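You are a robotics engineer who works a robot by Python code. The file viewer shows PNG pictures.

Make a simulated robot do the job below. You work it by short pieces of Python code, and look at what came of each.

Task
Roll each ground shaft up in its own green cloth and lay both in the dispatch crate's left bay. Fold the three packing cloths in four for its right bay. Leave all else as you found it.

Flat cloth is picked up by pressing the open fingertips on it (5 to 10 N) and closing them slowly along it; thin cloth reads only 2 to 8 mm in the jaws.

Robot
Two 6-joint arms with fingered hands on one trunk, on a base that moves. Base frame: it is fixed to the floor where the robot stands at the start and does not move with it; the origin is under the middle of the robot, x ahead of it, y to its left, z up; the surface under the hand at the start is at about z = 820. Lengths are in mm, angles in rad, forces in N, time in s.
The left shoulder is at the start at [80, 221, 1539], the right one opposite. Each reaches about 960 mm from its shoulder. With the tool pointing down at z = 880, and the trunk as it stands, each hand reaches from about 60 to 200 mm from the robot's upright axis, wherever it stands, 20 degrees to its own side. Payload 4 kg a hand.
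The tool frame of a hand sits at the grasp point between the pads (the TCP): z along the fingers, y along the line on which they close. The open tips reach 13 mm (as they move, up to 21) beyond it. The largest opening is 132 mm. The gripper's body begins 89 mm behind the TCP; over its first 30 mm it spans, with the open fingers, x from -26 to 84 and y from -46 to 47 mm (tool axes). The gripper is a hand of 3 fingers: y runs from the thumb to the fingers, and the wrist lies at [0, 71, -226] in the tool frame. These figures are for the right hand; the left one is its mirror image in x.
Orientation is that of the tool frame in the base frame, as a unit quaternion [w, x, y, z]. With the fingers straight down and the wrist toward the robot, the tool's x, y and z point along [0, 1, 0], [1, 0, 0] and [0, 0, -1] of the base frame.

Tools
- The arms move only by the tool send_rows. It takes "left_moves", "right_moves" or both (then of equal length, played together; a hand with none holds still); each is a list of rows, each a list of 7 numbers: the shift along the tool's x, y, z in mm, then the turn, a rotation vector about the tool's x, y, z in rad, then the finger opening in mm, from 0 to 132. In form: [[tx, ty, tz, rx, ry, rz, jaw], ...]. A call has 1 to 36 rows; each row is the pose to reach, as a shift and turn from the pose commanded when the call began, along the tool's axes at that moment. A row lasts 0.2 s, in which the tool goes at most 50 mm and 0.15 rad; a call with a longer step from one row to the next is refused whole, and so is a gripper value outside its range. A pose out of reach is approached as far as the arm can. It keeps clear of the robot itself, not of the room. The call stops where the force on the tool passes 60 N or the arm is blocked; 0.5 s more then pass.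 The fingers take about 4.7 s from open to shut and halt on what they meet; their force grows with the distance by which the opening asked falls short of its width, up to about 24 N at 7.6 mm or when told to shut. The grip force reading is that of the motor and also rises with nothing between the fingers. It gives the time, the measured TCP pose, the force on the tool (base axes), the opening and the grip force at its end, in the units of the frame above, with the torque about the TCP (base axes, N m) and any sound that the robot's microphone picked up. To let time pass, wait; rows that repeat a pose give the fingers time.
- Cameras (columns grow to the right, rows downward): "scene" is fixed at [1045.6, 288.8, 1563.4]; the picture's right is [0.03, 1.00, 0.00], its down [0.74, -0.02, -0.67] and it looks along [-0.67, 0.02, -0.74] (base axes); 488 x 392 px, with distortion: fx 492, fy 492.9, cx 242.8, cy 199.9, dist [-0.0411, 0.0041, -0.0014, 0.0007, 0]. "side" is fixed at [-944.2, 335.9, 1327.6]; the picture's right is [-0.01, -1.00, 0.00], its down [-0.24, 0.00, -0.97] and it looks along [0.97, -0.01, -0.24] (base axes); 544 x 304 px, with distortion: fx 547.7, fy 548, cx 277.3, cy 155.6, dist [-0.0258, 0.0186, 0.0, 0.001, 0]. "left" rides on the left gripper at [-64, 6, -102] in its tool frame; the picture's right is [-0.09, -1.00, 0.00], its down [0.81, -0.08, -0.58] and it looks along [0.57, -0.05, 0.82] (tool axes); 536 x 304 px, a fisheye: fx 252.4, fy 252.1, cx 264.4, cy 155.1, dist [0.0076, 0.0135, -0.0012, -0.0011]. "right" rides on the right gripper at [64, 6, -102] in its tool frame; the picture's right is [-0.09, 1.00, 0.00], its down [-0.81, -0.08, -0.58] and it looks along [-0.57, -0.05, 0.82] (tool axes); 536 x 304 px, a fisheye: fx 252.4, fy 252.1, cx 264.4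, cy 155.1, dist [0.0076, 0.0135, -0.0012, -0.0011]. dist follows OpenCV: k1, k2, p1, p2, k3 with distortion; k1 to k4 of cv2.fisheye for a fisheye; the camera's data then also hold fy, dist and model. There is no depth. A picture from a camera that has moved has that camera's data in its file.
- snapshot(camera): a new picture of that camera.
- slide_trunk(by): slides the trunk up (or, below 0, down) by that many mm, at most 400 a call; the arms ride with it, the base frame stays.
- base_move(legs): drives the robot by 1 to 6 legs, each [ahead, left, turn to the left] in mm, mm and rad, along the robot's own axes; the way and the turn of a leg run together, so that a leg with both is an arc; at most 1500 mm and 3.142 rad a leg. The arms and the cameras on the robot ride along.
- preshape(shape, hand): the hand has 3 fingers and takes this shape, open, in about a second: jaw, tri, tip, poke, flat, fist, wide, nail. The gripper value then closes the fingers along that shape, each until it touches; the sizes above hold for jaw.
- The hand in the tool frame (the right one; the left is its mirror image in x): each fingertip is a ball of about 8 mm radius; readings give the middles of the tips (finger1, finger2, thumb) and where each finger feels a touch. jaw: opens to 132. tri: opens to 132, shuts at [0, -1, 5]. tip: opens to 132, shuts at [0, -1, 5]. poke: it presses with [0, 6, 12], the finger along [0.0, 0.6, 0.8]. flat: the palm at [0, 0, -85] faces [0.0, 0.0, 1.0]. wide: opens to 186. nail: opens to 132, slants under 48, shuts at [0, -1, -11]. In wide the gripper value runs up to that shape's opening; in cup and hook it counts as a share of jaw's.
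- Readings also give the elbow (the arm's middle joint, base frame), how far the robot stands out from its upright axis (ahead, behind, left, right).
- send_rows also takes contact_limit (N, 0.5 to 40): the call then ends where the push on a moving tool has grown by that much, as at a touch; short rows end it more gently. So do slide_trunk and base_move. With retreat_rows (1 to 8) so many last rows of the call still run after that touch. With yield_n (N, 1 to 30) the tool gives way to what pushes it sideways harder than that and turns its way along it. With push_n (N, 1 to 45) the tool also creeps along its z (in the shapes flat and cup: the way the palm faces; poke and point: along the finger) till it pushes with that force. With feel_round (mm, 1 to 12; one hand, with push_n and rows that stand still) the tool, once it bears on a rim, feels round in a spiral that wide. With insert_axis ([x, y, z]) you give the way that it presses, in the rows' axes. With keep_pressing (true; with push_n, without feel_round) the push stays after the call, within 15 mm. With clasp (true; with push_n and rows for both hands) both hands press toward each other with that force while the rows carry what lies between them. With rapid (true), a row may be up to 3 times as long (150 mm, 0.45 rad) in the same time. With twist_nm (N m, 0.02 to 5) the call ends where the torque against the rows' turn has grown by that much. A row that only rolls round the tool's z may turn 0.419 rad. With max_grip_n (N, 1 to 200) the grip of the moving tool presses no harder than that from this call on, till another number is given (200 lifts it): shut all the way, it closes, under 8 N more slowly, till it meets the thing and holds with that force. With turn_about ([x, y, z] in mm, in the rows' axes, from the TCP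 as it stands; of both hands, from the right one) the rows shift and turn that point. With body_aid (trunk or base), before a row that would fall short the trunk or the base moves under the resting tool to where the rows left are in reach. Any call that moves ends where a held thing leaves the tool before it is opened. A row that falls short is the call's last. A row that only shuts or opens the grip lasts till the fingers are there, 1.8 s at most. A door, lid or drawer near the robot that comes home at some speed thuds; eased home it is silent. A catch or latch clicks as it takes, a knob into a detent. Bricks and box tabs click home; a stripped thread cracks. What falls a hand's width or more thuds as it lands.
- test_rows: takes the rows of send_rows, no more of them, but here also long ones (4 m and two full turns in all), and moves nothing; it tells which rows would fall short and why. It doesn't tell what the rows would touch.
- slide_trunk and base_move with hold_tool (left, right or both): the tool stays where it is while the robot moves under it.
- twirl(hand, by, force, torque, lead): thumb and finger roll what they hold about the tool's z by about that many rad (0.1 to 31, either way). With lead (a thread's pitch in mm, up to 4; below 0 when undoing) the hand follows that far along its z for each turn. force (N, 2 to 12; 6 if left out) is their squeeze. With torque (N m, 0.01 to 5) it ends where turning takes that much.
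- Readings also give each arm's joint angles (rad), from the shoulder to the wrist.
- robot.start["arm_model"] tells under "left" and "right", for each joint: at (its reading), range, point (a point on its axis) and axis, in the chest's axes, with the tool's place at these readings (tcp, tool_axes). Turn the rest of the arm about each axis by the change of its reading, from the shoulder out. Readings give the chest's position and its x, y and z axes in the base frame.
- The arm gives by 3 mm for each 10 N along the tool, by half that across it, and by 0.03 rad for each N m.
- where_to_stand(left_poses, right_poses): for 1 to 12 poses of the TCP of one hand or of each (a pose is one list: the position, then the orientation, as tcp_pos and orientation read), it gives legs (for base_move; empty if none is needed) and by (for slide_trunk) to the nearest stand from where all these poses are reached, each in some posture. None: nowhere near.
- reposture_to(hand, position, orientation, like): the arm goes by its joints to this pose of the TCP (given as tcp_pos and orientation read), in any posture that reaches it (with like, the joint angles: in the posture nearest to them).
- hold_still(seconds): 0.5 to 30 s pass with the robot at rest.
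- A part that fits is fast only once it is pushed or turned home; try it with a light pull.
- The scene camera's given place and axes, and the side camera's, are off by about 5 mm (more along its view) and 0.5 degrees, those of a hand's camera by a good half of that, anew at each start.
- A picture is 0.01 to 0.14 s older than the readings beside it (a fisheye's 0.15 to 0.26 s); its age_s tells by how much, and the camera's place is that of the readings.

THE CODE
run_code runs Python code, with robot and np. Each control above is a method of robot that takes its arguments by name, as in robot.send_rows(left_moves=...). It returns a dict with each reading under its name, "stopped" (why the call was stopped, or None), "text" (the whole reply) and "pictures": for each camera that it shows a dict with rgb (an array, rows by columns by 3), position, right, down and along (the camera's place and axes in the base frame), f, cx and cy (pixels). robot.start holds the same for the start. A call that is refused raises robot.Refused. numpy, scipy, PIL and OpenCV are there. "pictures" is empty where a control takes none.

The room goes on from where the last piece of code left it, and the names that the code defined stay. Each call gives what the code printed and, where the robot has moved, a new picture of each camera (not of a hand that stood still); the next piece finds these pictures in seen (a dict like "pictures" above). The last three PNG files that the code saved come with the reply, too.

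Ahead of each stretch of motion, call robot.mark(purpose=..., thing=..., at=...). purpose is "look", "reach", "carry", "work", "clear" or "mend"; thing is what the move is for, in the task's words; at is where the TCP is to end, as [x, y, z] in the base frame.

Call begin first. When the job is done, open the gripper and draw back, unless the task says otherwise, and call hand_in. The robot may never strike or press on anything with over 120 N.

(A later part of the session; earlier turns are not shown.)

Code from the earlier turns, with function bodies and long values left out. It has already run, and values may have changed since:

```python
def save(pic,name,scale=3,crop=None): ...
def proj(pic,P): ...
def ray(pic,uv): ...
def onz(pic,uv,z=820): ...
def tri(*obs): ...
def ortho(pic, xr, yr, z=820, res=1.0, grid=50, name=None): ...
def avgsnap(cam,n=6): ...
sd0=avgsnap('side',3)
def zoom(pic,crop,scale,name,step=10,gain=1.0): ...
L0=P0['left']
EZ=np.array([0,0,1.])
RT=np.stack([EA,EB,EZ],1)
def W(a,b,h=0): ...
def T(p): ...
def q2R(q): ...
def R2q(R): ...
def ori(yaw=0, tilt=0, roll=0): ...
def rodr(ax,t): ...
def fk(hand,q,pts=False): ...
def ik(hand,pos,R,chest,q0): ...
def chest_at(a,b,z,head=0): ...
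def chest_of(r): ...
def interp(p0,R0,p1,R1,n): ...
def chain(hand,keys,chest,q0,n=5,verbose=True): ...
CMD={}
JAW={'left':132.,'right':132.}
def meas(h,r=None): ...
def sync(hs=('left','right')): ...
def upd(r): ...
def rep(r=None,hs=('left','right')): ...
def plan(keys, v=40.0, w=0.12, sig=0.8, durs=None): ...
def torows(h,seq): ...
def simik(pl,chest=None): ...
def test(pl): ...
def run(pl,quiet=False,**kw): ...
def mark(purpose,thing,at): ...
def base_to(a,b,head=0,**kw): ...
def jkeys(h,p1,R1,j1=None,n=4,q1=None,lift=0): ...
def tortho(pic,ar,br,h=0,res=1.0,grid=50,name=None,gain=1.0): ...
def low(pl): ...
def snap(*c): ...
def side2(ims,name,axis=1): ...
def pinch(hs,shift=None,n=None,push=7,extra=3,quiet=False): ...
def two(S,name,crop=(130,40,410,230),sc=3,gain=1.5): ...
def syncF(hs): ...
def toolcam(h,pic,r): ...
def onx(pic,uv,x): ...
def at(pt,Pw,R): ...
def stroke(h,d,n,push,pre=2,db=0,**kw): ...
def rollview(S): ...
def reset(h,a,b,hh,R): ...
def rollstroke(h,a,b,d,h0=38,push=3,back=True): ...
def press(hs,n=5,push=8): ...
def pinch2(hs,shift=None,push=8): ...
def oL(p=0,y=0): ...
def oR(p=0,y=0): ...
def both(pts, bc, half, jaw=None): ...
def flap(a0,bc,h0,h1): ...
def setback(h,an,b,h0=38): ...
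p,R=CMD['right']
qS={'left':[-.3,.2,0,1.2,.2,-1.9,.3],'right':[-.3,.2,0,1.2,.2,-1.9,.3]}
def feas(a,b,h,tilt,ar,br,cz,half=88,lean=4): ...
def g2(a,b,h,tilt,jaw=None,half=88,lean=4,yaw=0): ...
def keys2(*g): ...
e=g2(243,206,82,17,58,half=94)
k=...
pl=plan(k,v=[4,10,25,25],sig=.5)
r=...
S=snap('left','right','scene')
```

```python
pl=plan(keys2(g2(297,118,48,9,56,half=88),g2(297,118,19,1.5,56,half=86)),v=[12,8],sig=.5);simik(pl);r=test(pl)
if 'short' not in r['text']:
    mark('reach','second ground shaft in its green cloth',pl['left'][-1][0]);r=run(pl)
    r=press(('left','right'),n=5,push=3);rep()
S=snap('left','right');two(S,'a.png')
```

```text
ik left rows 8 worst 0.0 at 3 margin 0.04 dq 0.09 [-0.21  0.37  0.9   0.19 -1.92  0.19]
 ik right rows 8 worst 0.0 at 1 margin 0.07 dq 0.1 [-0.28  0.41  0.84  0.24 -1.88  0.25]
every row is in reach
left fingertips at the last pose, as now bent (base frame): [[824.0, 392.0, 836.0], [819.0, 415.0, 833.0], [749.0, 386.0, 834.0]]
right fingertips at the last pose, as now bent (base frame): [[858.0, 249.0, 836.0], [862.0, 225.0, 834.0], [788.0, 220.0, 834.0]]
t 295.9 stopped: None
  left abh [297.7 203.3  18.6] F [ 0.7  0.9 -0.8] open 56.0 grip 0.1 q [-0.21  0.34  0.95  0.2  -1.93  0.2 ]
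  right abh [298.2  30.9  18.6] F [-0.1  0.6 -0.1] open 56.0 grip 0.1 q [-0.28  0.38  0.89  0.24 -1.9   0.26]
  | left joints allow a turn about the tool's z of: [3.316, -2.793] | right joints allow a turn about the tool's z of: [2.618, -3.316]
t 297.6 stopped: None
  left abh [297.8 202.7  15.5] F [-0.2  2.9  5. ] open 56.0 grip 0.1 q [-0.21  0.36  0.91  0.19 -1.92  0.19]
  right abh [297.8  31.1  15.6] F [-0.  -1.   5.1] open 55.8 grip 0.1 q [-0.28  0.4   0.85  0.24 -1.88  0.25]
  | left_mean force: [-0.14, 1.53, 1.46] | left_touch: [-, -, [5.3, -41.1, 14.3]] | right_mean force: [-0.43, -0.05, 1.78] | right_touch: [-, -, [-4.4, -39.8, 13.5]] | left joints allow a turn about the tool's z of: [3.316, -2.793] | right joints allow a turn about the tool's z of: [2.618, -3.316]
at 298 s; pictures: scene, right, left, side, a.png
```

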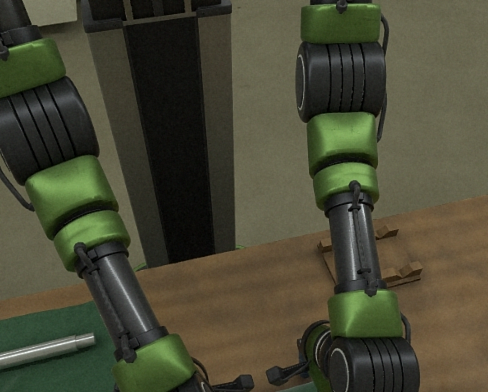

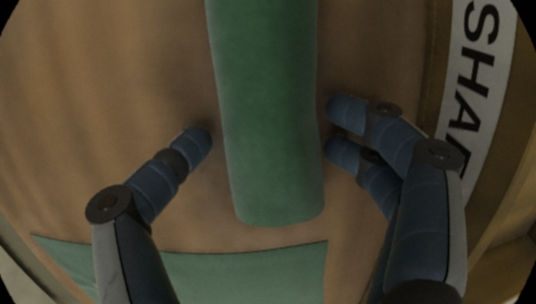

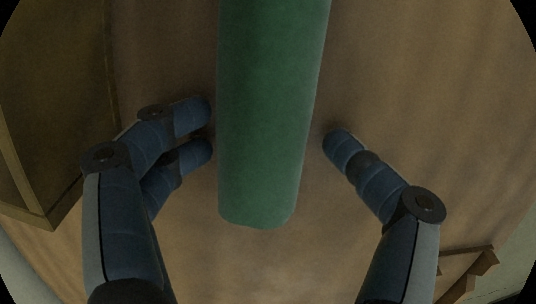

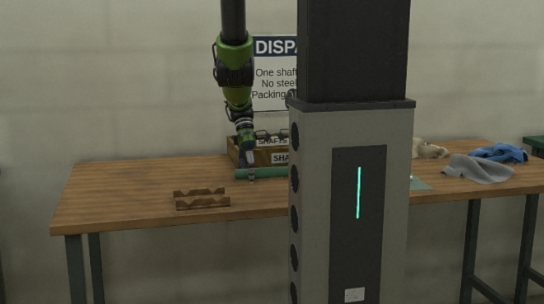

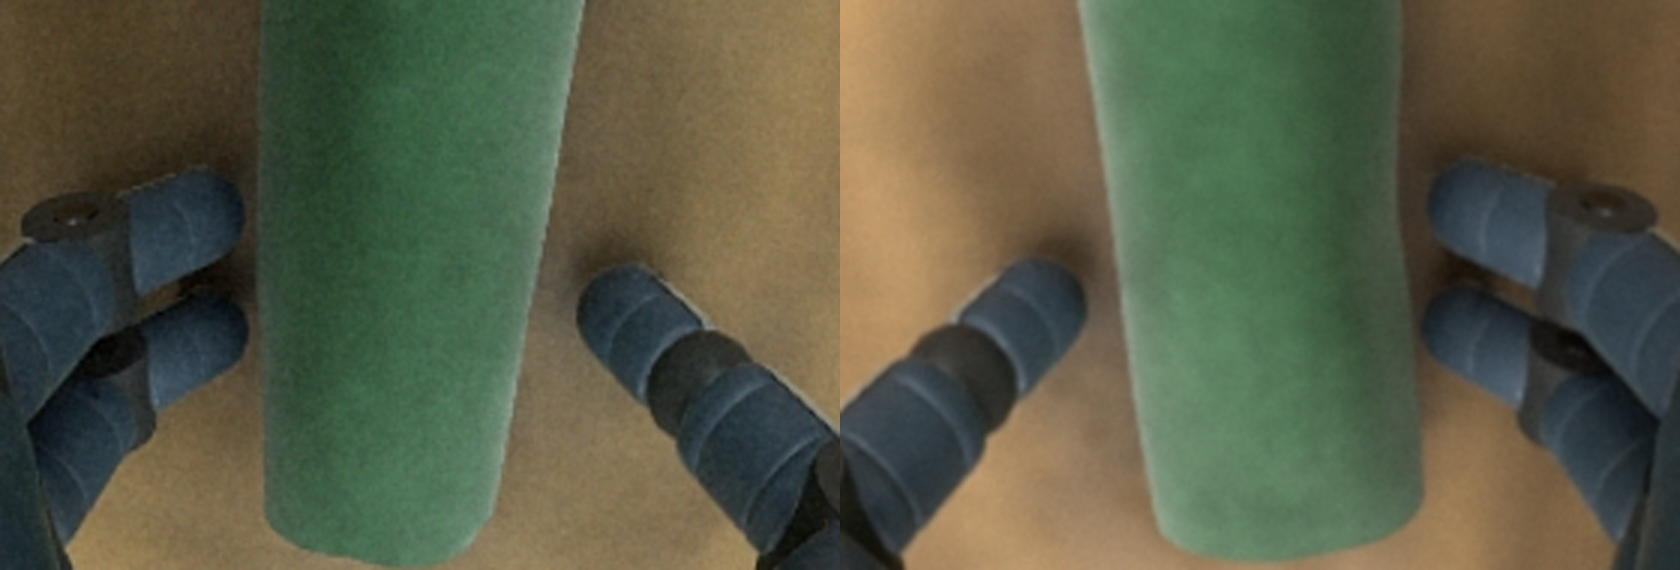

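```python
syncF(('left','right'))
r=pinch(('left','right'),push=3,extra=4)
for h in('left','right'): print(h,r[h+'_fingertips'])
S=snap('left','right');two(S,'a.png')
```

```text
t 305.8 stopped: None
  left abh [298.5 202.3  12.7] F [2.6 2.2 4.2] open 18.2 grip 24.6 q [-0.21  0.36  0.9   0.19 -1.9   0.2 ]
  right abh [298.4  31.4  13.3] F [ 0.8 -0.4  2.1] open 17.5 grip 24.0 q [-0.29  0.39  0.85  0.24 -1.87  0.26]
  | left_mean force: [1.15, 1.15, 2.6] | left_touch: [[-6.7, 13.7, 13.2], [16.2, 10.3, 11.9], -] | right_mean force: [0.14, 0.31, 2.66] | right_touch: [-, [-16.1, 11.0, 11.7], -] | left joints allow a turn about the tool's z of: [3.316, -2.793] | right joints allow a turn about the tool's z of: [2.618, -3.316]
left [[-11.9, 14.5, 3.6], [12.7, 13.3, 3.7], [0.3, -10.8, 1.0]]
right [[13.0, 13.9, 4.3], [-11.7, 13.1, 2.4], [0.1, -9.8, 0.1]]
at 306 s; pictures: scene, right, left, side, a.png
```

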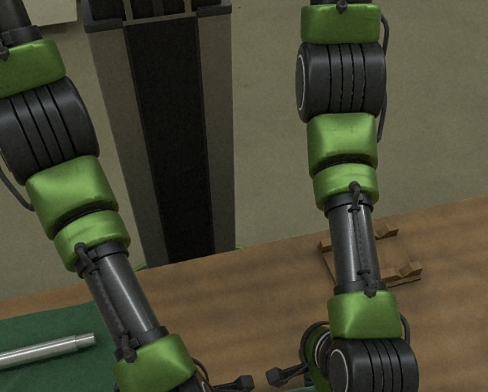

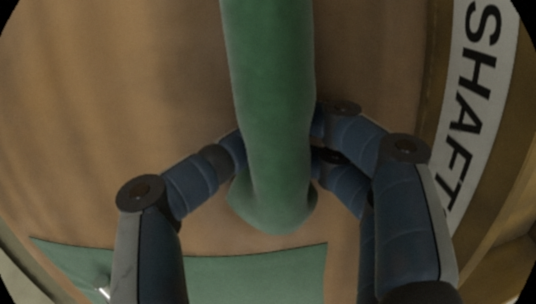

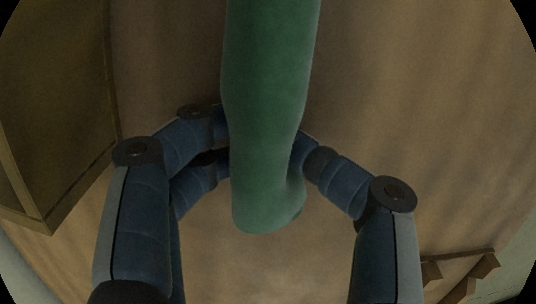

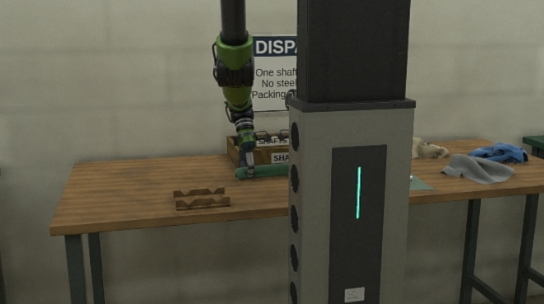

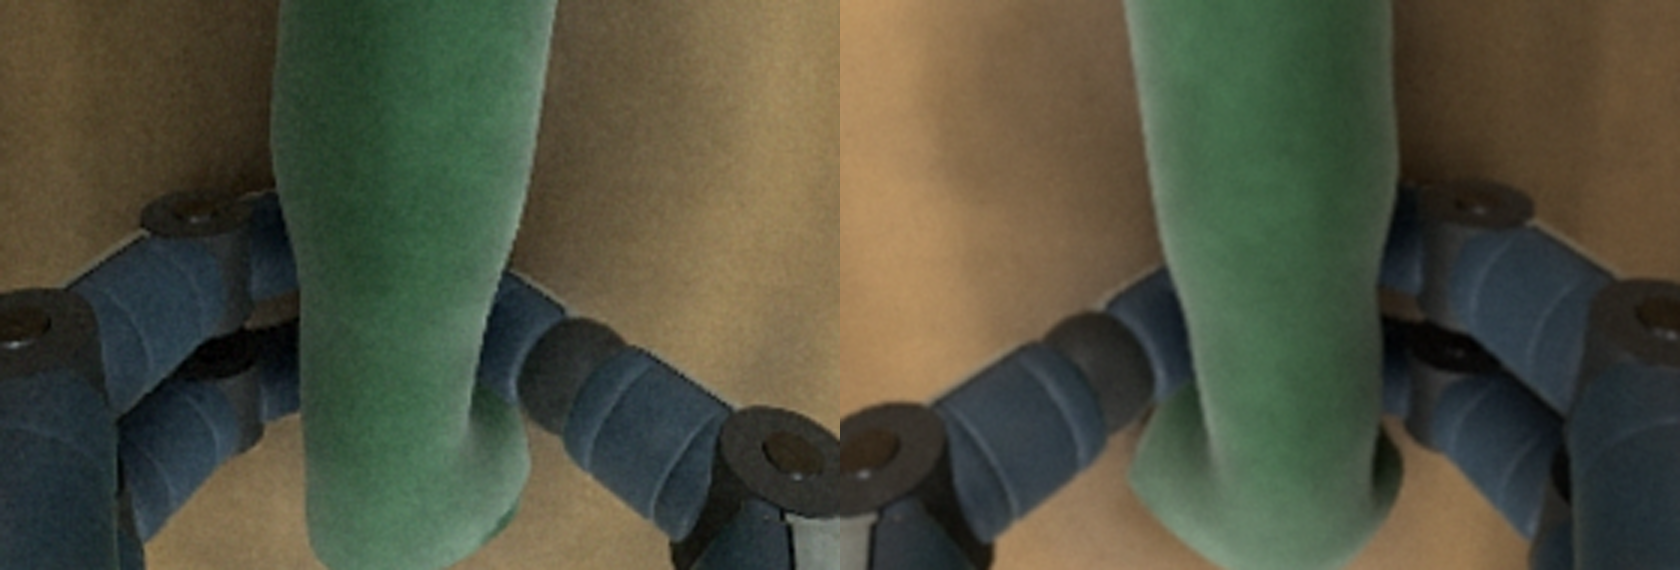

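```python
syncF(('left','right'))
mark('carry','second ground shaft in its green cloth',W(300,204,135))
pl=plan(keys2(g2(298.5,117,36,6,half=85.5)),v=6,sig=.5)
for h in pl: pl[h]+=pl[h][-1:]*2
r=run(pl)
for h in('left','right'): print(h,r[h+'_fingertips'])
S=snap('left','right');two(S,'a.png')
```

```text
t 307.9 stopped: None
  left abh [297.8 202.6  36.2] F [ 0.7 -0.3 -4.8] open 15.2 grip 24.2 q [-0.22  0.27  1.12  0.19 -1.96  0.22]
  right abh [297.9  31.1  34.2] F [-0.9  2.1 -4.4] open 16.5 grip 23.6 q [-0.3   0.3   1.08  0.23 -1.92  0.29]
  | left_mean force: [0.85, -0.43, -4.61] | right_mean force: [-1.22, 2.05, -4.17] | left joints allow a turn about the tool's z of: [3.316, -2.793] | right joints allow a turn about the tool's z of: [2.618, -3.316]
left [[-12.8, 13.7, 4.1], [12.2, 10.0, 2.9], [-0.4, -9.6, 1.1]]
right [[11.4, 12.6, 3.6], [-11.9, 11.2, 2.9], [-0.2, -9.3, 0.2]]
at 308 s; pictures: scene, right, left, side, a.png
```

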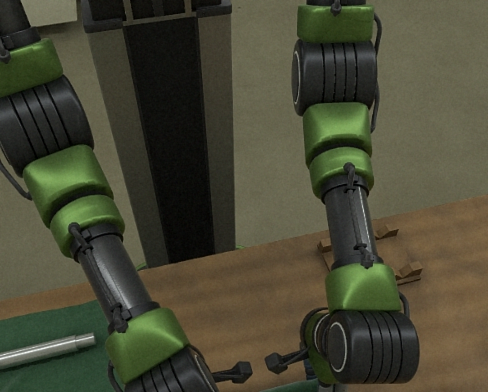

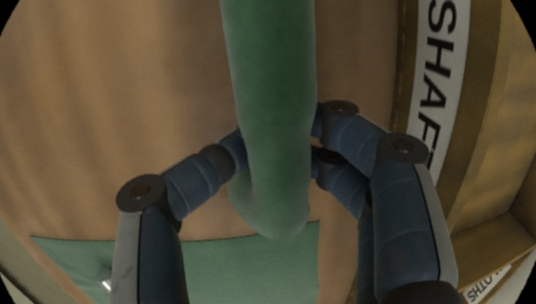

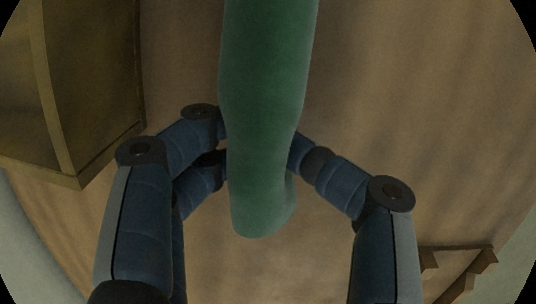

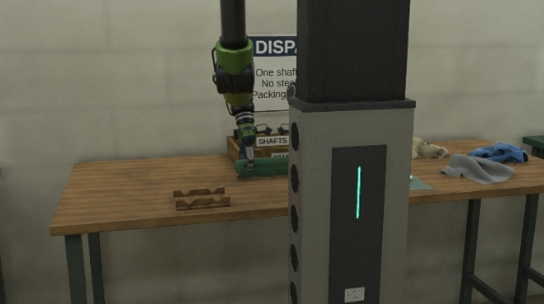

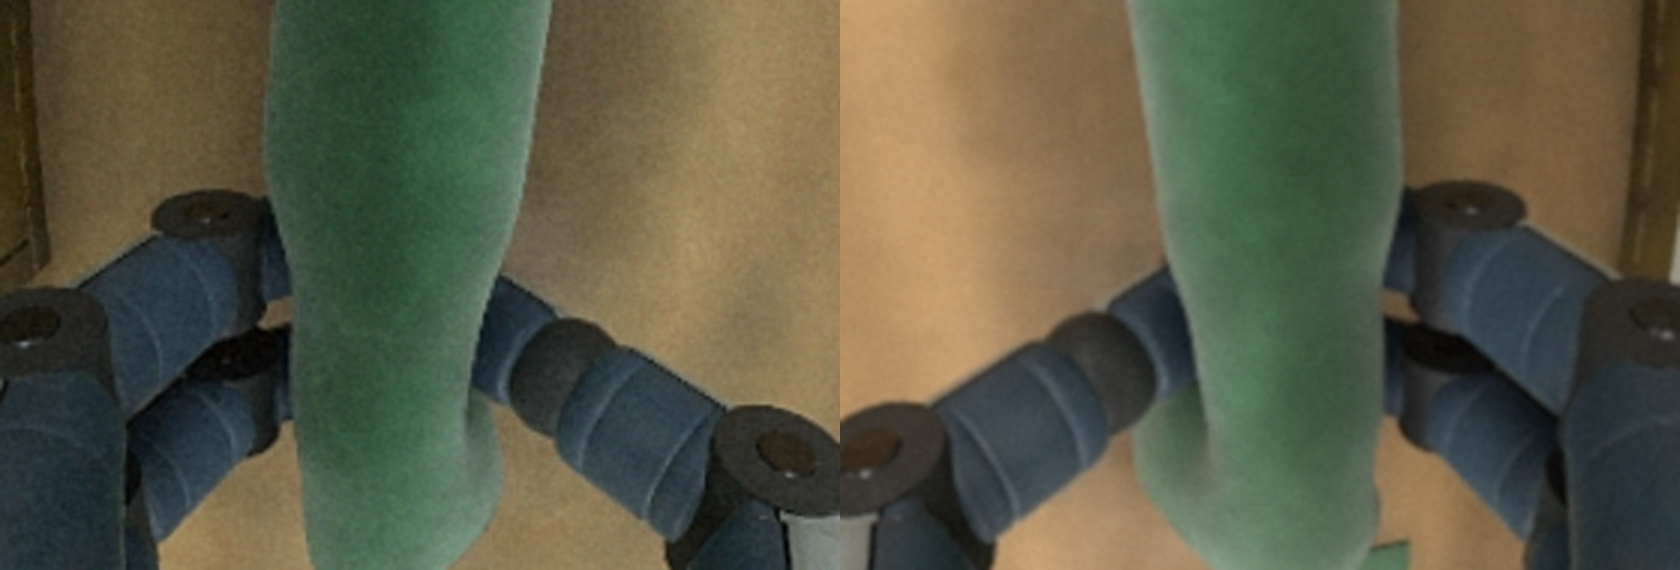

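```python
pl=plan(keys2(g2(305,117,112,19,half=85.5),g2(335,117,130,20,half=85.5),g2(372,117,130,18,half=85.5)),v=[16,16,18],sig=.8);simik(pl);r=test(pl)
if 'short' not in r['text']:
    r=run(pl)
    for h in('left','right'): print(h,r[h+'_fingertips'])
    if not r['stopped'] and r['left_contact_force'][2]<-3:
        mark('carry','second ground shaft in its green cloth',W(530,130,130));r=base_to(-36,28)
S=snap('left','right')
side2([tortho(S['left'],(370,660),(-160,240),h=8,res=.5,grid=20,gain=1.4),tortho(S['right'],(370,660),(-160,240),h=8,res=.5,grid=20,gain=1.4)],'a.png')
```

```text
ik left rows 12 worst 5.0 at 8 margin 0.0 dq 0.1 [-0.2   0.29  1.36  0.14 -2.01  0.21]
 ik right rows 12 worst 0.8 at 8 margin 0.0 dq 0.1 [-0.28  0.33  1.32  0.17 -2.    0.29]
left hand would fall short: row 7, 8, 9, 10, 11, 12 (row 7: joint 5 at its end (1 is at the shoulder); short by 8.0 mm and 0.0 rad; no clear posture reaches the last pose from here; it does with the base -71.0 mm ahead and -71.0 to the left; it does with the tool turned by [0.209, -0.14, 0.07] rad about the base axes; with body_aid the robot looks for a place from which the rows are in reach)
left fingertips at the last pose, as now bent (base frame): [[873.0, 403.0, 951.0], [865.0, 426.0, 949.0], [849.0, 410.0, 947.0]]
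right fingertips at the last pose, as now bent (base frame): [[907.0, 261.0, 950.0], [912.0, 237.0, 950.0], [888.0, 244.0, 947.0]]
at 308 s; pictures: scene, side, a.png
```

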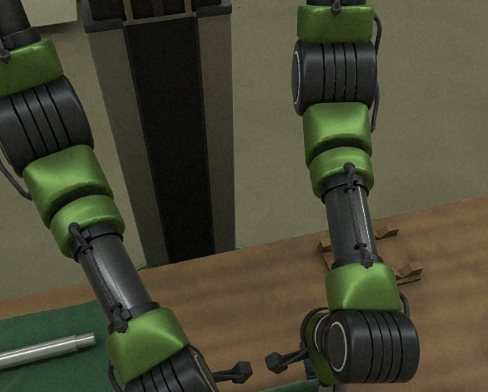

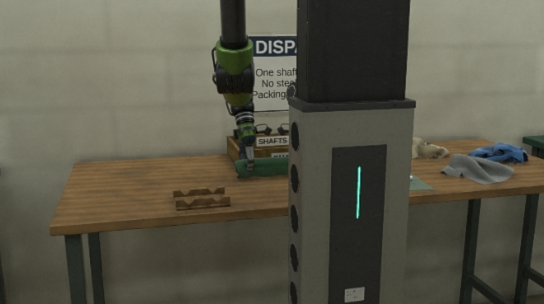

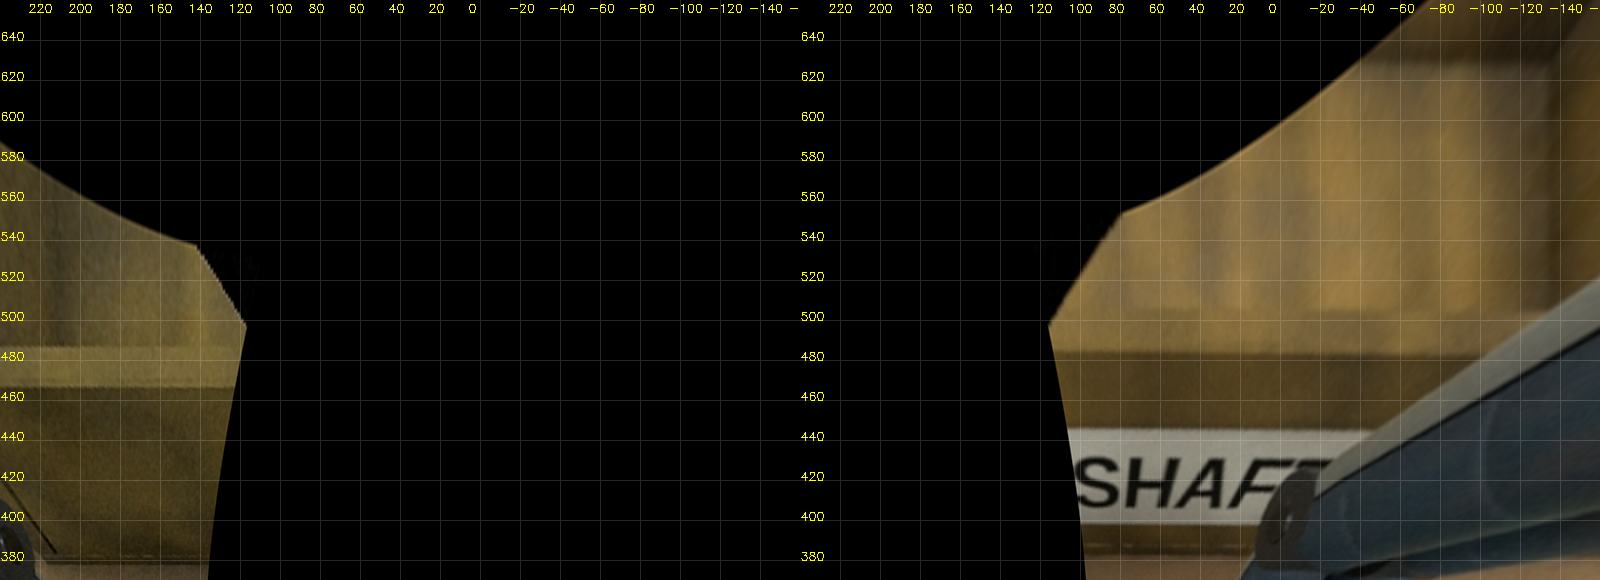

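```python
pl=plan(keys2(g2(305,117,108,21,half=85.5),g2(335,117,124,24,half=85.5),g2(372,117,124,22,half=85.5)),v=[16,16,18],sig=.8);simik(pl);r=test(pl)
if 'short' not in r['text']:
    r=run(pl)
    for h in('left','right'): print(h,r[h+'_fingertips'])
    if not r['stopped'] and r['left_contact_force'][2]<-3:
        mark('carry','second ground shaft in its green cloth',W(530,130,124));r=base_to(-36,28)
S=snap('left','right')
side2([tortho(S['left'],(370,660),(-160,240),h=8,res=.5,grid=20,gain=1.4),tortho(S['right'],(370,660),(-160,240),h=8,res=.5,grid=20,gain=1.4)],'a.png')
```

```text
ik left rows 12 worst 0.0 at 11 margin 0.03 dq 0.1 [-0.21  0.26  1.4   0.13 -1.96  0.21]
 ik right rows 12 worst 0.0 at 11 margin 0.05 dq 0.11 [-0.29  0.29  1.36  0.15 -1.93  0.29]
every row is in reach
left fingertips at the last pose, as now bent (base frame): [[873.0, 403.0, 946.0], [865.0, 426.0, 944.0], [849.0, 410.0, 941.0]]
right fingertips at the last pose, as now bent (base frame): [[907.0, 261.0, 945.0], [912.0, 237.0, 944.0], [888.0, 244.0, 940.0]]
t 311.3 stopped: None
  left abh [371.5 202.8 123.9] F [ 0.3 -0.5 -3.6] open 15.2 grip 23.7 q [-0.22  0.24  1.43  0.13 -1.96  0.21]
  right abh [371.3  31.3 123. ] F [-2.2  2.4 -5.1] open 15.2 grip 24.2 q [-0.29  0.27  1.39  0.15 -1.94  0.29]
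  | left_touch: [-, -, [-0.2, -5.2, -9.0]] | left joints allow a turn about the tool's z of: [3.316, -2.793] | right joints allow a turn about the tool's z of: [2.618, -3.316]
left [[-13.0, 11.6, 3.9], [12.2, 10.0, 2.9], [-0.4, -9.6, 1.1]]
right [[11.4, 12.6, 3.6], [-12.2, 11.3, 4.1], [-0.2, -9.3, 0.2]]
t 319.6 stopped: None
  left abh [528.3 130.5 123.5] F [ 0.5 -0.9 -3.7] open 15.2 grip 24.0 q [-0.22  0.24  1.43  0.13 -1.96  0.21]
  right abh [528.5 -40.9 122.9] F [-2.3  2.1 -5.2] open 15.2 grip 24.3 q [-0.29  0.27  1.39  0.15 -1.94  0.29]
  | left_touch: [-, -, [0.2, -4.9, -8.8]]
  base ab [-33.7  29. ] head -0.1 chest z 1538.7
at 320 s; pictures: scene, right, left, side, a.png
```

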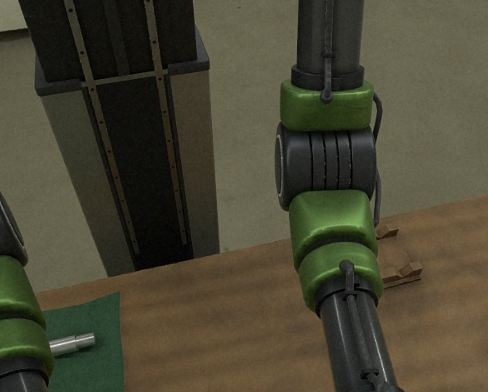

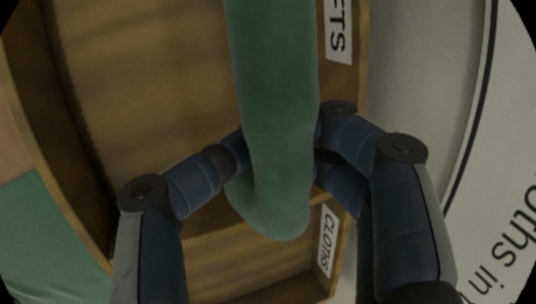

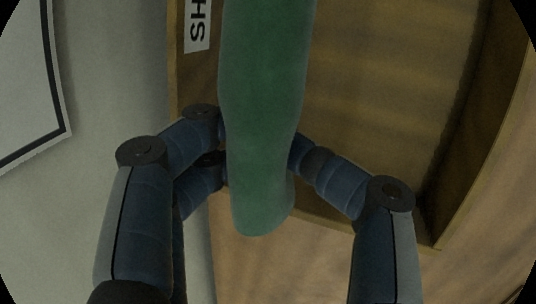

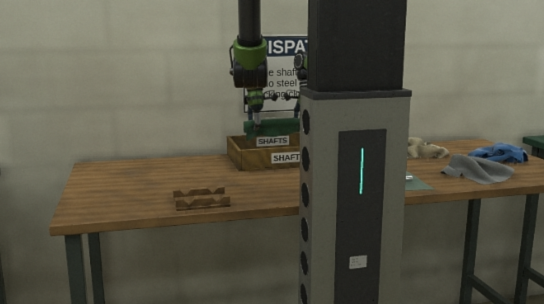

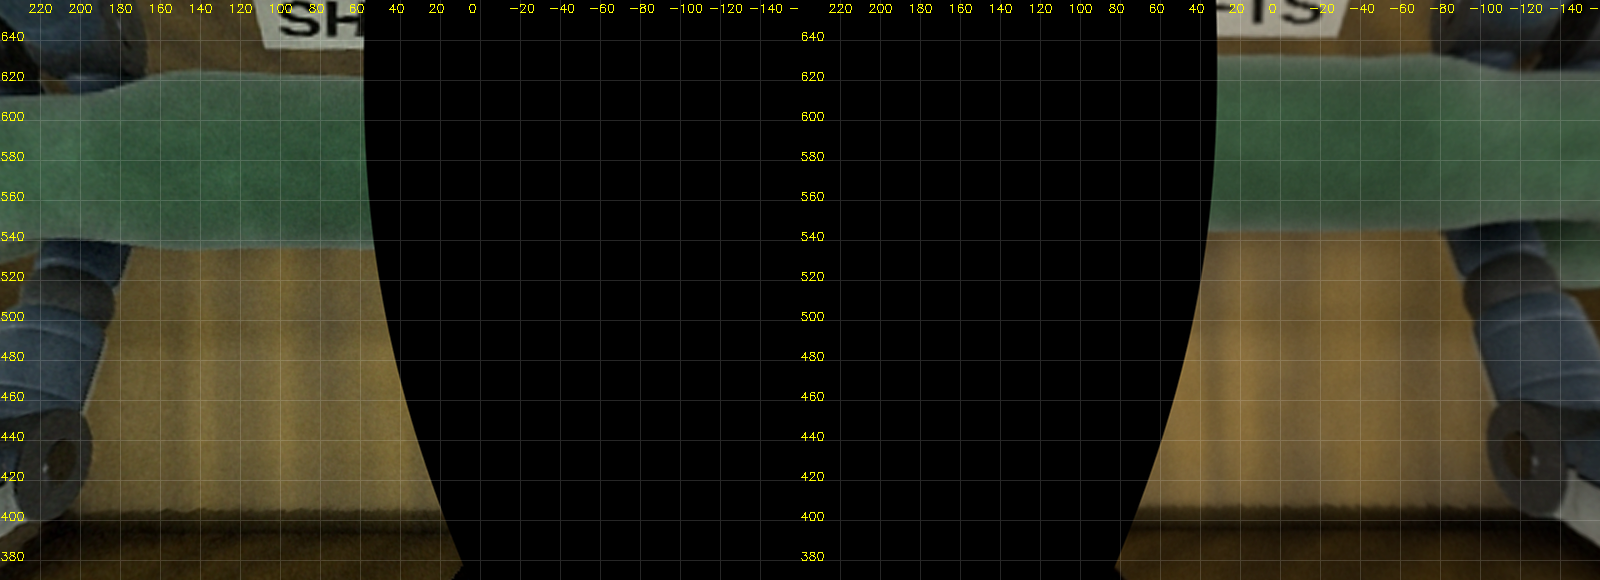

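```python
print('wall',T(tri((L0,(69,157)),(sd0,(243.7,112.2)))[0]).round())
pl=plan(keys2(g2(545,44,70,15,half=85.5),g2(544,44,50,13,half=85.5),g2(535,44,31,10,half=85.5)),v=[14,10,8],sig=.6);simik(pl);r=test(pl)
pl2=plan(keys2(g2(532,44,19,9,half=85.5)),v=20,sig=0);r2=test(pl2)
if 'short' not in r['text']:
    mark('carry','second ground shaft in its green cloth',W(533,130,24));r=run(pl,contact_limit=8)
```

```text
wall [686. 151. 158.]
 ik left rows 11 worst 0.0 at 2 margin 0.06 dq 0.1 [-0.19  0.52  0.72  0.15 -1.75  0.15]
 ik right rows 11 worst 0.0 at 2 margin 0.08 dq 0.1 [-0.26  0.56  0.64  0.18 -1.7   0.21]
every row is in reach
left fingertips at the last pose, as now bent (base frame): [[1047.0, 370.0, 850.0], [1040.0, 393.0, 849.0], [1024.0, 377.0, 850.0]]
right fingertips at the last pose, as now bent (base frame): [[1082.0, 228.0, 851.0], [1086.0, 204.0, 849.0], [1063.0, 211.0, 850.0]]
every row is in reach
left fingertips at the last pose, as now bent (base frame): [[1045.0, 369.0, 838.0], [1037.0, 392.0, 837.0], [1021.0, 376.0, 838.0]]
right fingertips at the last pose, as now bent (base frame): [[1079.0, 227.0, 839.0], [1083.0, 203.0, 837.0], [1060.0, 210.0, 838.0]]
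t 324.6 stopped: None
  left abh [534.7 129.9  31.2] F [ 1.   1.4 -3.5] open 15.2 grip 24.3 q [-0.19  0.49  0.77  0.16 -1.76  0.15]
  right abh [534.7 -41.3  31.6] F [-1.3 -0.3 -4.1] open 15.2 grip 24.2 q [-0.26  0.53  0.71  0.18 -1.73  0.22]
  | left joints allow a turn about the tool's z of: [3.142, -2.793] | right joints allow a turn about the tool's z of: [2.793, -3.316]
at 325 s; pictures: scene, right, left, side
```

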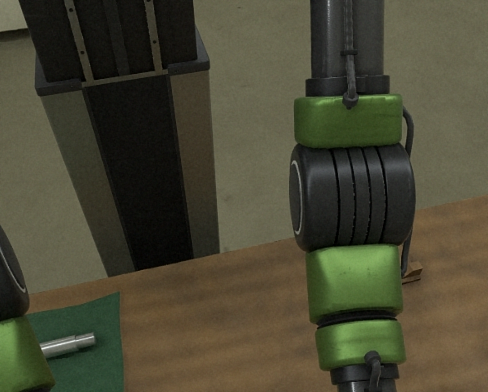

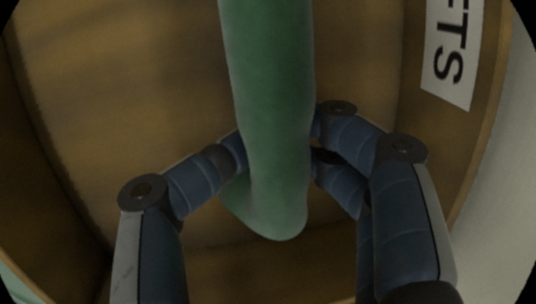

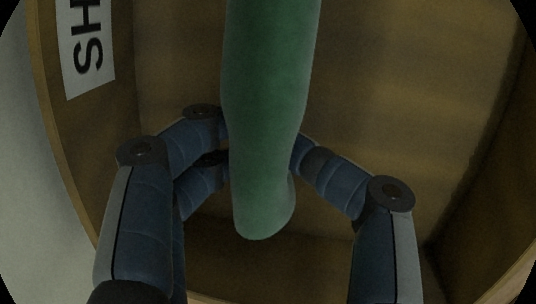

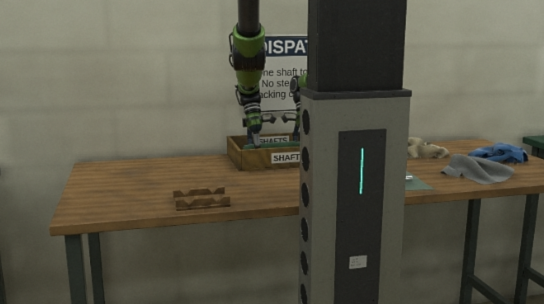

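```python
pl=plan(keys2(g2(532,44,18,7,half=85.5)),v=2.2,sig=0);r=test(pl)
r=run(pl,contact_limit=4);sync()
h0=float(np.mean([T(CMD[h][0])[2] for h in CMD]));a0=float(np.mean([T(CMD[h][0])[0] for h in CMD]));print(a0,h0)
mark('clear','second ground shaft in its green cloth',W(525,130,125))
for h in JAW: JAW[h]=15
pl=plan(keys2(g2(a0,44,h0+1,7,30,half=85.5),g2(a0,44,h0+5,7,52,half=85.5)),sig=0,durs=[4,5]);r=run(pl)
S=snap('left','right');two(S,'a.png')
```

```text
every row is in reach
left fingertips at the last pose, as now bent (base frame): [[1044.0, 369.0, 837.0], [1037.0, 392.0, 836.0], [1021.0, 376.0, 837.0]]
right fingertips at the last pose, as now bent (base frame): [[1078.0, 227.0, 837.0], [1083.0, 203.0, 836.0], [1060.0, 210.0, 838.0]]
t 326.9 stopped: stopped in row 7 (left hand): the force on the tool changed by as much as was asked; the commanded pose now lies on the row's line, as far along as the tool got
  left abh [532.8 129.1  24. ] F [ 0.5  2.9 -2.9] open 15.0 grip 23.9 q [-0.19  0.55  0.65  0.16 -1.74  0.15]
  right abh [532.3 -42.   23.6] F [-1.1 -0.9 -3.4] open 15.2 grip 23.4 q [-0.26  0.59  0.57  0.19 -1.69  0.2 ]
  | left joints allow a turn about the tool's z of: [3.142, -2.793] | right joints allow a turn about the tool's z of: [2.793, -3.316] | stopped in row 7 (left hand): the force on the tool changed by as much as was asked; the commanded pose now lies on the row's line, as far along as the tool got
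532.5816991435598 23.80000000000001
t 330.4 stopped: None
  left abh [532.9 128.9  28.5] F [ 0.3  0.9 -1.5] open 52.0 grip 0.0 q [-0.19  0.58  0.61  0.16 -1.75  0.14]
  right abh [532.1 -40.9  28.6] F [-0.9  0.7 -1.2] open 51.0 grip 0.1 q [-0.26  0.62  0.53  0.19 -1.7   0.2 ]
  | left joints allow a turn about the tool's z of: [3.142, -2.793] | right joints allow a turn about the tool's z of: [2.793, -3.316]
at 330 s; pictures: scene, right, left, side, a.png
```

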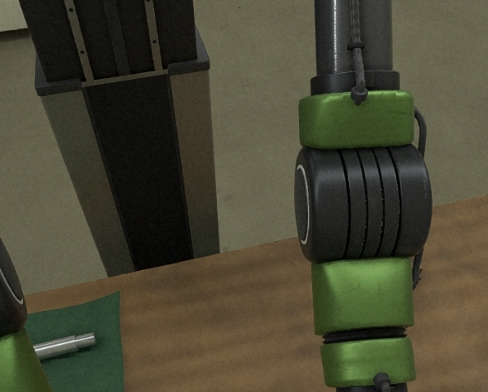

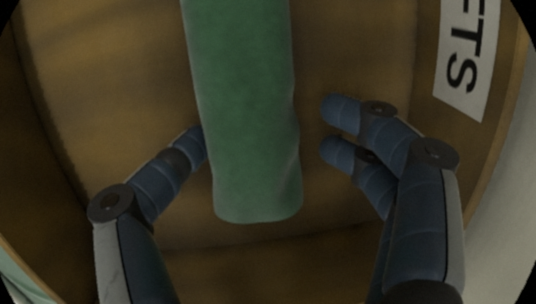

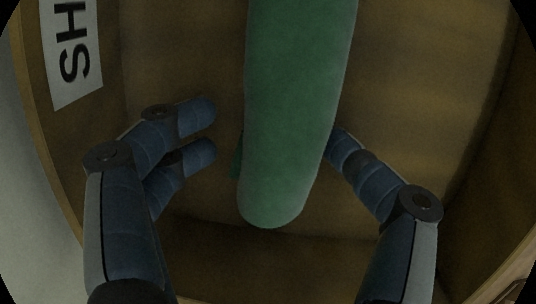

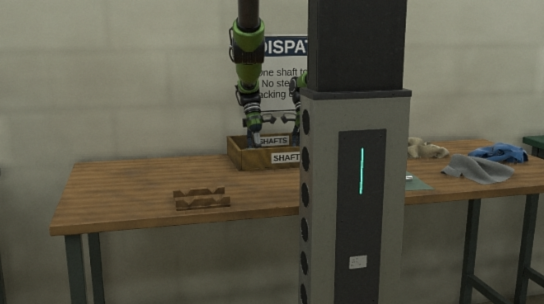

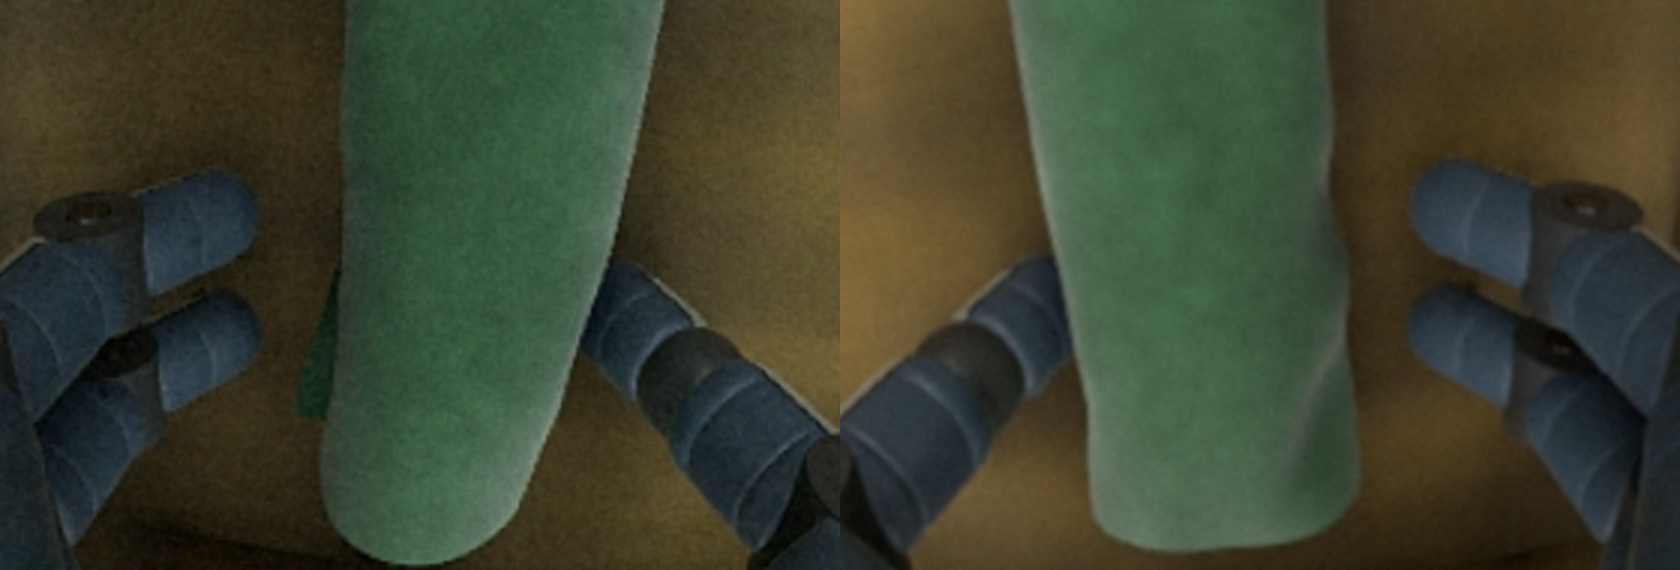

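```python
pl=plan(keys2(g2(541,44,37,11,48,half=85.5),g2(553,44,47,15,48,half=85.5),g2(555,44,56,17,50,half=85.5),g2(548,44,80,20,54,half=86)),v=[3,3,4,10],sig=.5);simik(pl);r=test(pl)
if 'short' not in r['text']:
    mark('work','second ground shaft in its green cloth',pl['left'][-1][0]);r=run(pl,contact_limit=8)
S=snap('left','right')
side2([tortho(S['left'],(420,640),(-160,240),h=24,res=.5,grid=20,gain=1.6),tortho(S['right'],(420,640),(-160,240),h=24,res=.5,grid=20,gain=1.6)],'a.png')
```

```text
ik left rows 16 worst 0.0 at 1 margin 0.18 dq 0.08 [-0.2   0.35  1.14  0.13 -1.82  0.18]
 ik right rows 16 worst 0.0 at 3 margin 0.21 dq 0.08 [-0.27  0.38  1.09  0.15 -1.8   0.25]
every row is in reach
left fingertips at the last pose, as now bent (base frame): [[1081.0, 378.0, 907.0], [1075.0, 402.0, 905.0], [1014.0, 375.0, 884.0]]
right fingertips at the last pose, as now bent (base frame): [[1114.0, 236.0, 907.0], [1120.0, 213.0, 905.0], [1055.0, 209.0, 885.0]]
t 335.3 stopped: None
  left abh [548.  129.9  80.3] F [ 0.   0.2 -0.8] open 53.0 grip 0.0 q [-0.2   0.35  1.15  0.13 -1.84  0.18]
  right abh [548.  -41.1  80.2] F [-2.   1.2 -1.9] open 52.2 grip 0.1 q [-0.28  0.38  1.1   0.15 -1.82  0.25]
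  | left joints allow a turn about the tool's z of: [3.142, -2.793] | right joints allow a turn about the tool's z of: [2.618, -3.316]
at 335 s; pictures: scene, right, left, side, a.png
```

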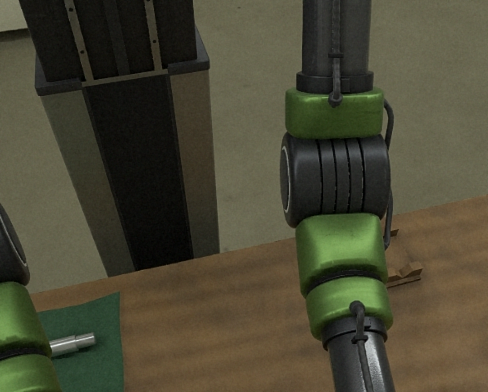

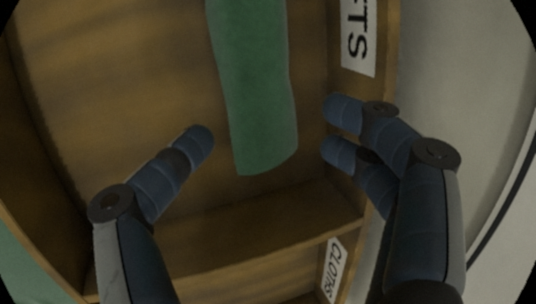

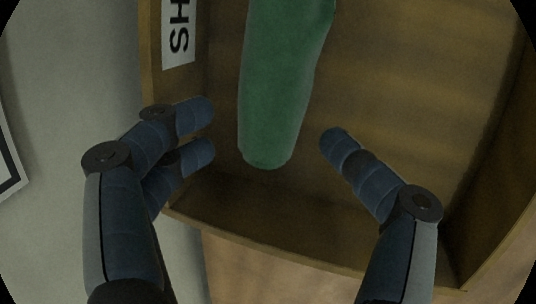

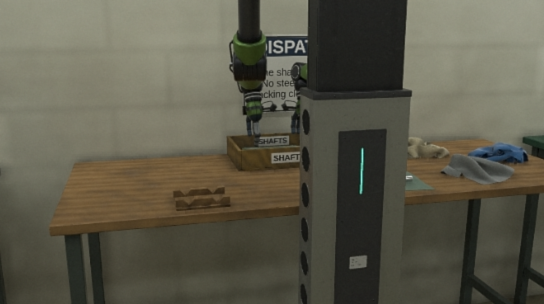

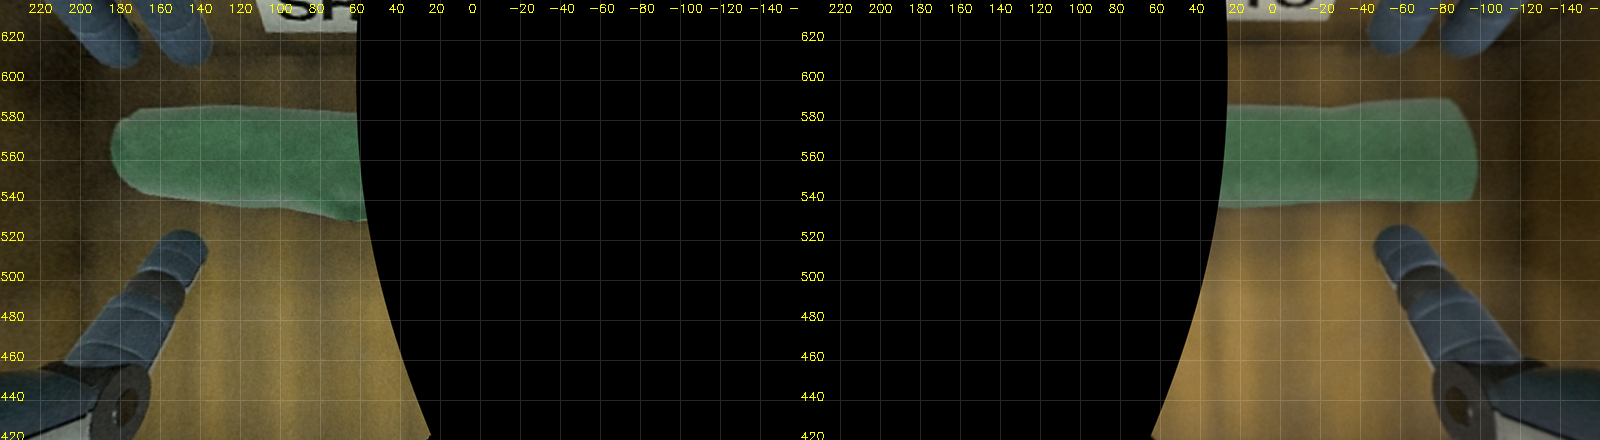

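```python
mark('clear','second ground shaft in its green cloth',W(480,150,135))
pl=plan(keys2(g2(538,44,122,25,50,half=88),g2(480,40,135,28,44,half=108)),v=[18,30]);simik(pl);r=test(pl)
if 'short' not in r['text']:
    r=run(pl,quiet=True)
    mark('reach','second green cloth',W(260,-25,135));r=base_to(-255,-143)
    pl=plan({'left':[(W(160,-60,105),ori(50,14),38),(W(54,-84,52),oL(),34)],
             'right':[(W(160,-285,105),ori(-50,14),38),(W(54,-303,52),oR(),34)]})
    simik(pl);r=test(pl)
    if 'short' not in r['text']: r=run(pl)
S=snap('left','right','scene')
side2([tortho(S['left'],(0,160),(-180,0),res=.3,grid=10,gain=1.3,h=2),tortho(S['right'],(0,160),(-380,-200),res=.3,grid=10,gain=1.3,h=2)],'a.png')
```

```text
ik left rows 7 worst 0.0 at 3 margin 0.07 dq 0.12 [-0.21  0.05  1.69  0.1  -1.93  0.2 ]
 ik right rows 7 worst 0.0 at 5 margin 0.08 dq 0.13 [-0.28  0.07  1.66  0.12 -1.92  0.27]
every row is in reach
left fingertips at the last pose, as now bent (base frame): [[1011.0, 380.0, 968.0], [1005.0, 404.0, 966.0], [948.0, 378.0, 936.0]]
right fingertips at the last pose, as now bent (base frame): [[1054.0, 195.0, 968.0], [1061.0, 172.0, 965.0], [996.0, 169.0, 935.0]]
t 340.0 stopped: None
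  left abh [256.7 -24.5 135.5] F [-0.1  0.2 -0.4] open 44.5 grip 0.0 q [-0.21  0.05  1.69  0.1  -1.95  0.19]
  right abh [ 257.3 -240.   135.4] F [-2.6  1.7 -1.8] open 43.2 grip 0.0 q [-0.28  0.07  1.67  0.12 -1.94  0.27]
  base ab [-260.4 -148.7] head 0.1 chest z 1538.7
 ik left rows 17 worst 0.0 at 0 margin 0.05 dq 0.14 [-0.35 -0.33  1.79  0.69 -1.27  1.77]
 ik right rows 17 worst 0.0 at 16 margin 0.06 dq 0.12 [ 0.02 -0.37  1.82  0.7  -1.49  1.48]
every row is in reach
left fingertips at the last pose, as now bent (base frame): [[619.0, 92.0, 867.0], [596.0, 85.0, 867.0], [622.0, 30.0, 868.0]]
right fingertips at the last pose, as now bent (base frame): [[684.0, -180.0, 866.0], [661.0, -185.0, 867.0], [658.0, -123.0, 868.0]]
t 344.4 stopped: None
  left abh [ 53.2 -84.2  52.2] F [ 0.7  0.  -1.2] open 35.5 grip 0.2 q [-0.36 -0.34  1.8   0.69 -1.26  1.78]
  right abh [  53.5 -303.5   52.2] F [ 0.2  0.1 -0.5] open 34.0 grip 0.0 q [ 0.03 -0.38  1.83  0.7  -1.5   1.47]
  | left joints allow a turn about the tool's z of: [1.222, -0.873] | right joints allow a turn about the tool's z of: [1.222, -0.873]
at 344 s; pictures: scene, right, left, side, a.png
```

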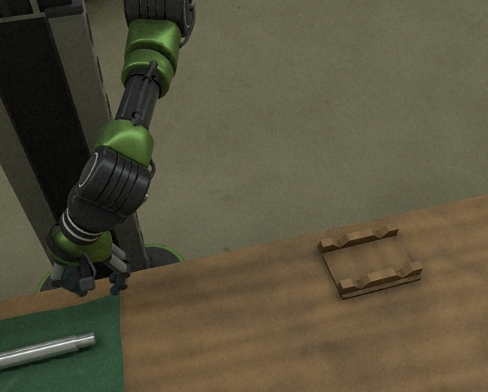

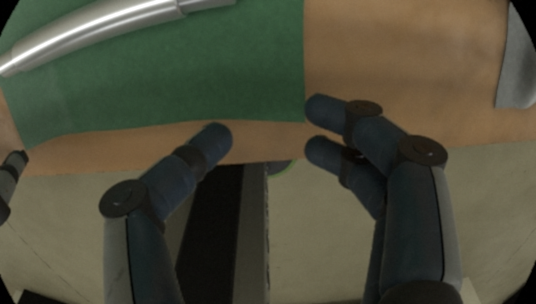

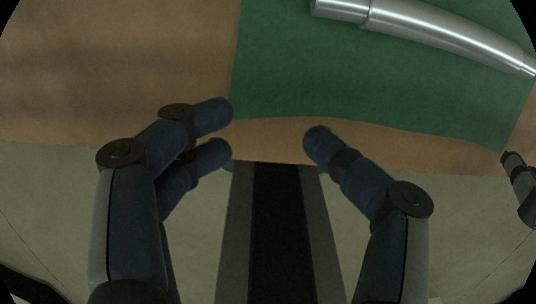

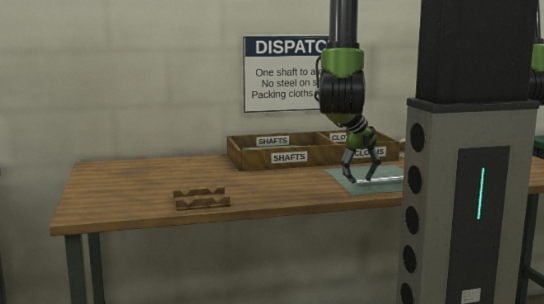

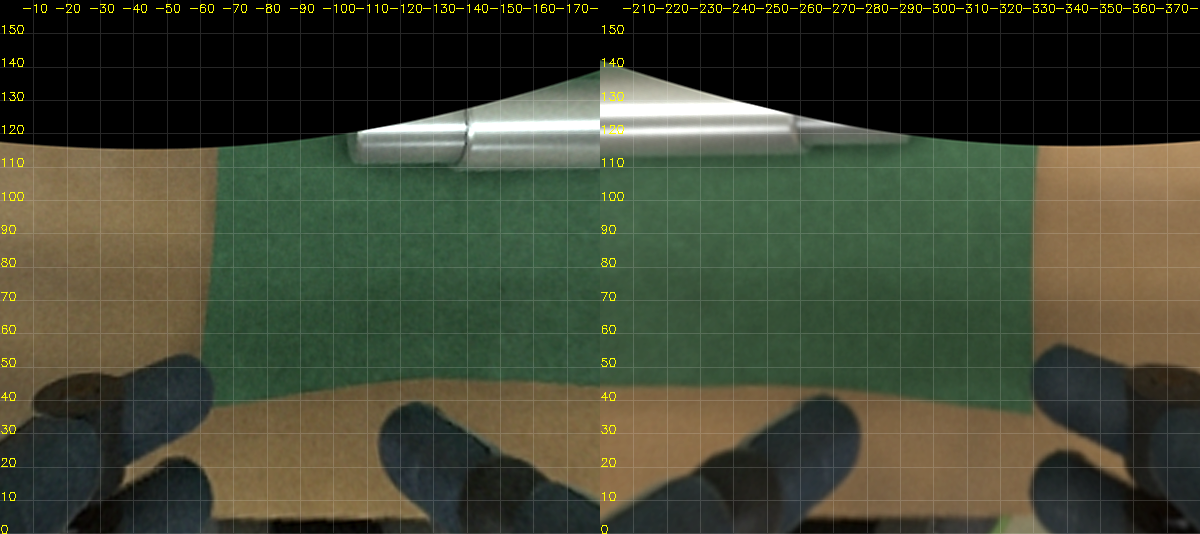

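```python
pl=plan({'left':[(W(55,-87,19),oL(),36)],'right':[(W(54,-304,19),oR(),36)]},v=9);r=test(pl)
if 'short' not in r['text']:
    r=run(pl,quiet=True);r=press(('left','right'),n=6,push=9)
    mark('work','second green cloth',W(55,-101,14))
    r=pinch2(('left','right'),{'left':-15,'right':-15},push=9)
S=snap('left','right');two(S,'a.png')
```

```text
every row is in reach
left fingertips at the last pose, as now bent (base frame): [[622.0, 84.0, 834.0], [599.0, 79.0, 834.0], [623.0, 31.0, 835.0]]
right fingertips at the last pose, as now bent (base frame): [[683.0, -177.0, 834.0], [660.0, -181.0, 834.0], [660.0, -129.0, 835.0]]
t 351.1 stopped: None
  left abh [  55.4 -102.    11.3] F [-0.4  2.8 10.2] open 7.8 grip 24.2 q [-0.42 -0.28  1.64  0.7  -1.13  1.75]
  right abh [  53.8 -290.1   12. ] F [ 0.2 -2.7  9.7] open 6.2 grip 23.6 q [-0.03 -0.35  1.69  0.72 -1.37  1.44]
  | left_mean force: [-0.91, 2.84, 9.26] | right_mean force: [0.57, -2.44, 9.53] | left joints allow a turn about the tool's z of: [1.745, -0.873] | right joints allow a turn about the tool's z of: [1.047, -1.396]
  tips [[-11.9, 5.5, 2.4], [12.2, 4.4, 1.7], [-0.6, -3.8, -0.8]]
  tips [[12.3, 5.5, 1.8], [-10.9, 6.6, 1.9], [-0.9, -2.3, 0.2]]
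at 351 s; pictures: scene, right, left, side, a.png
```

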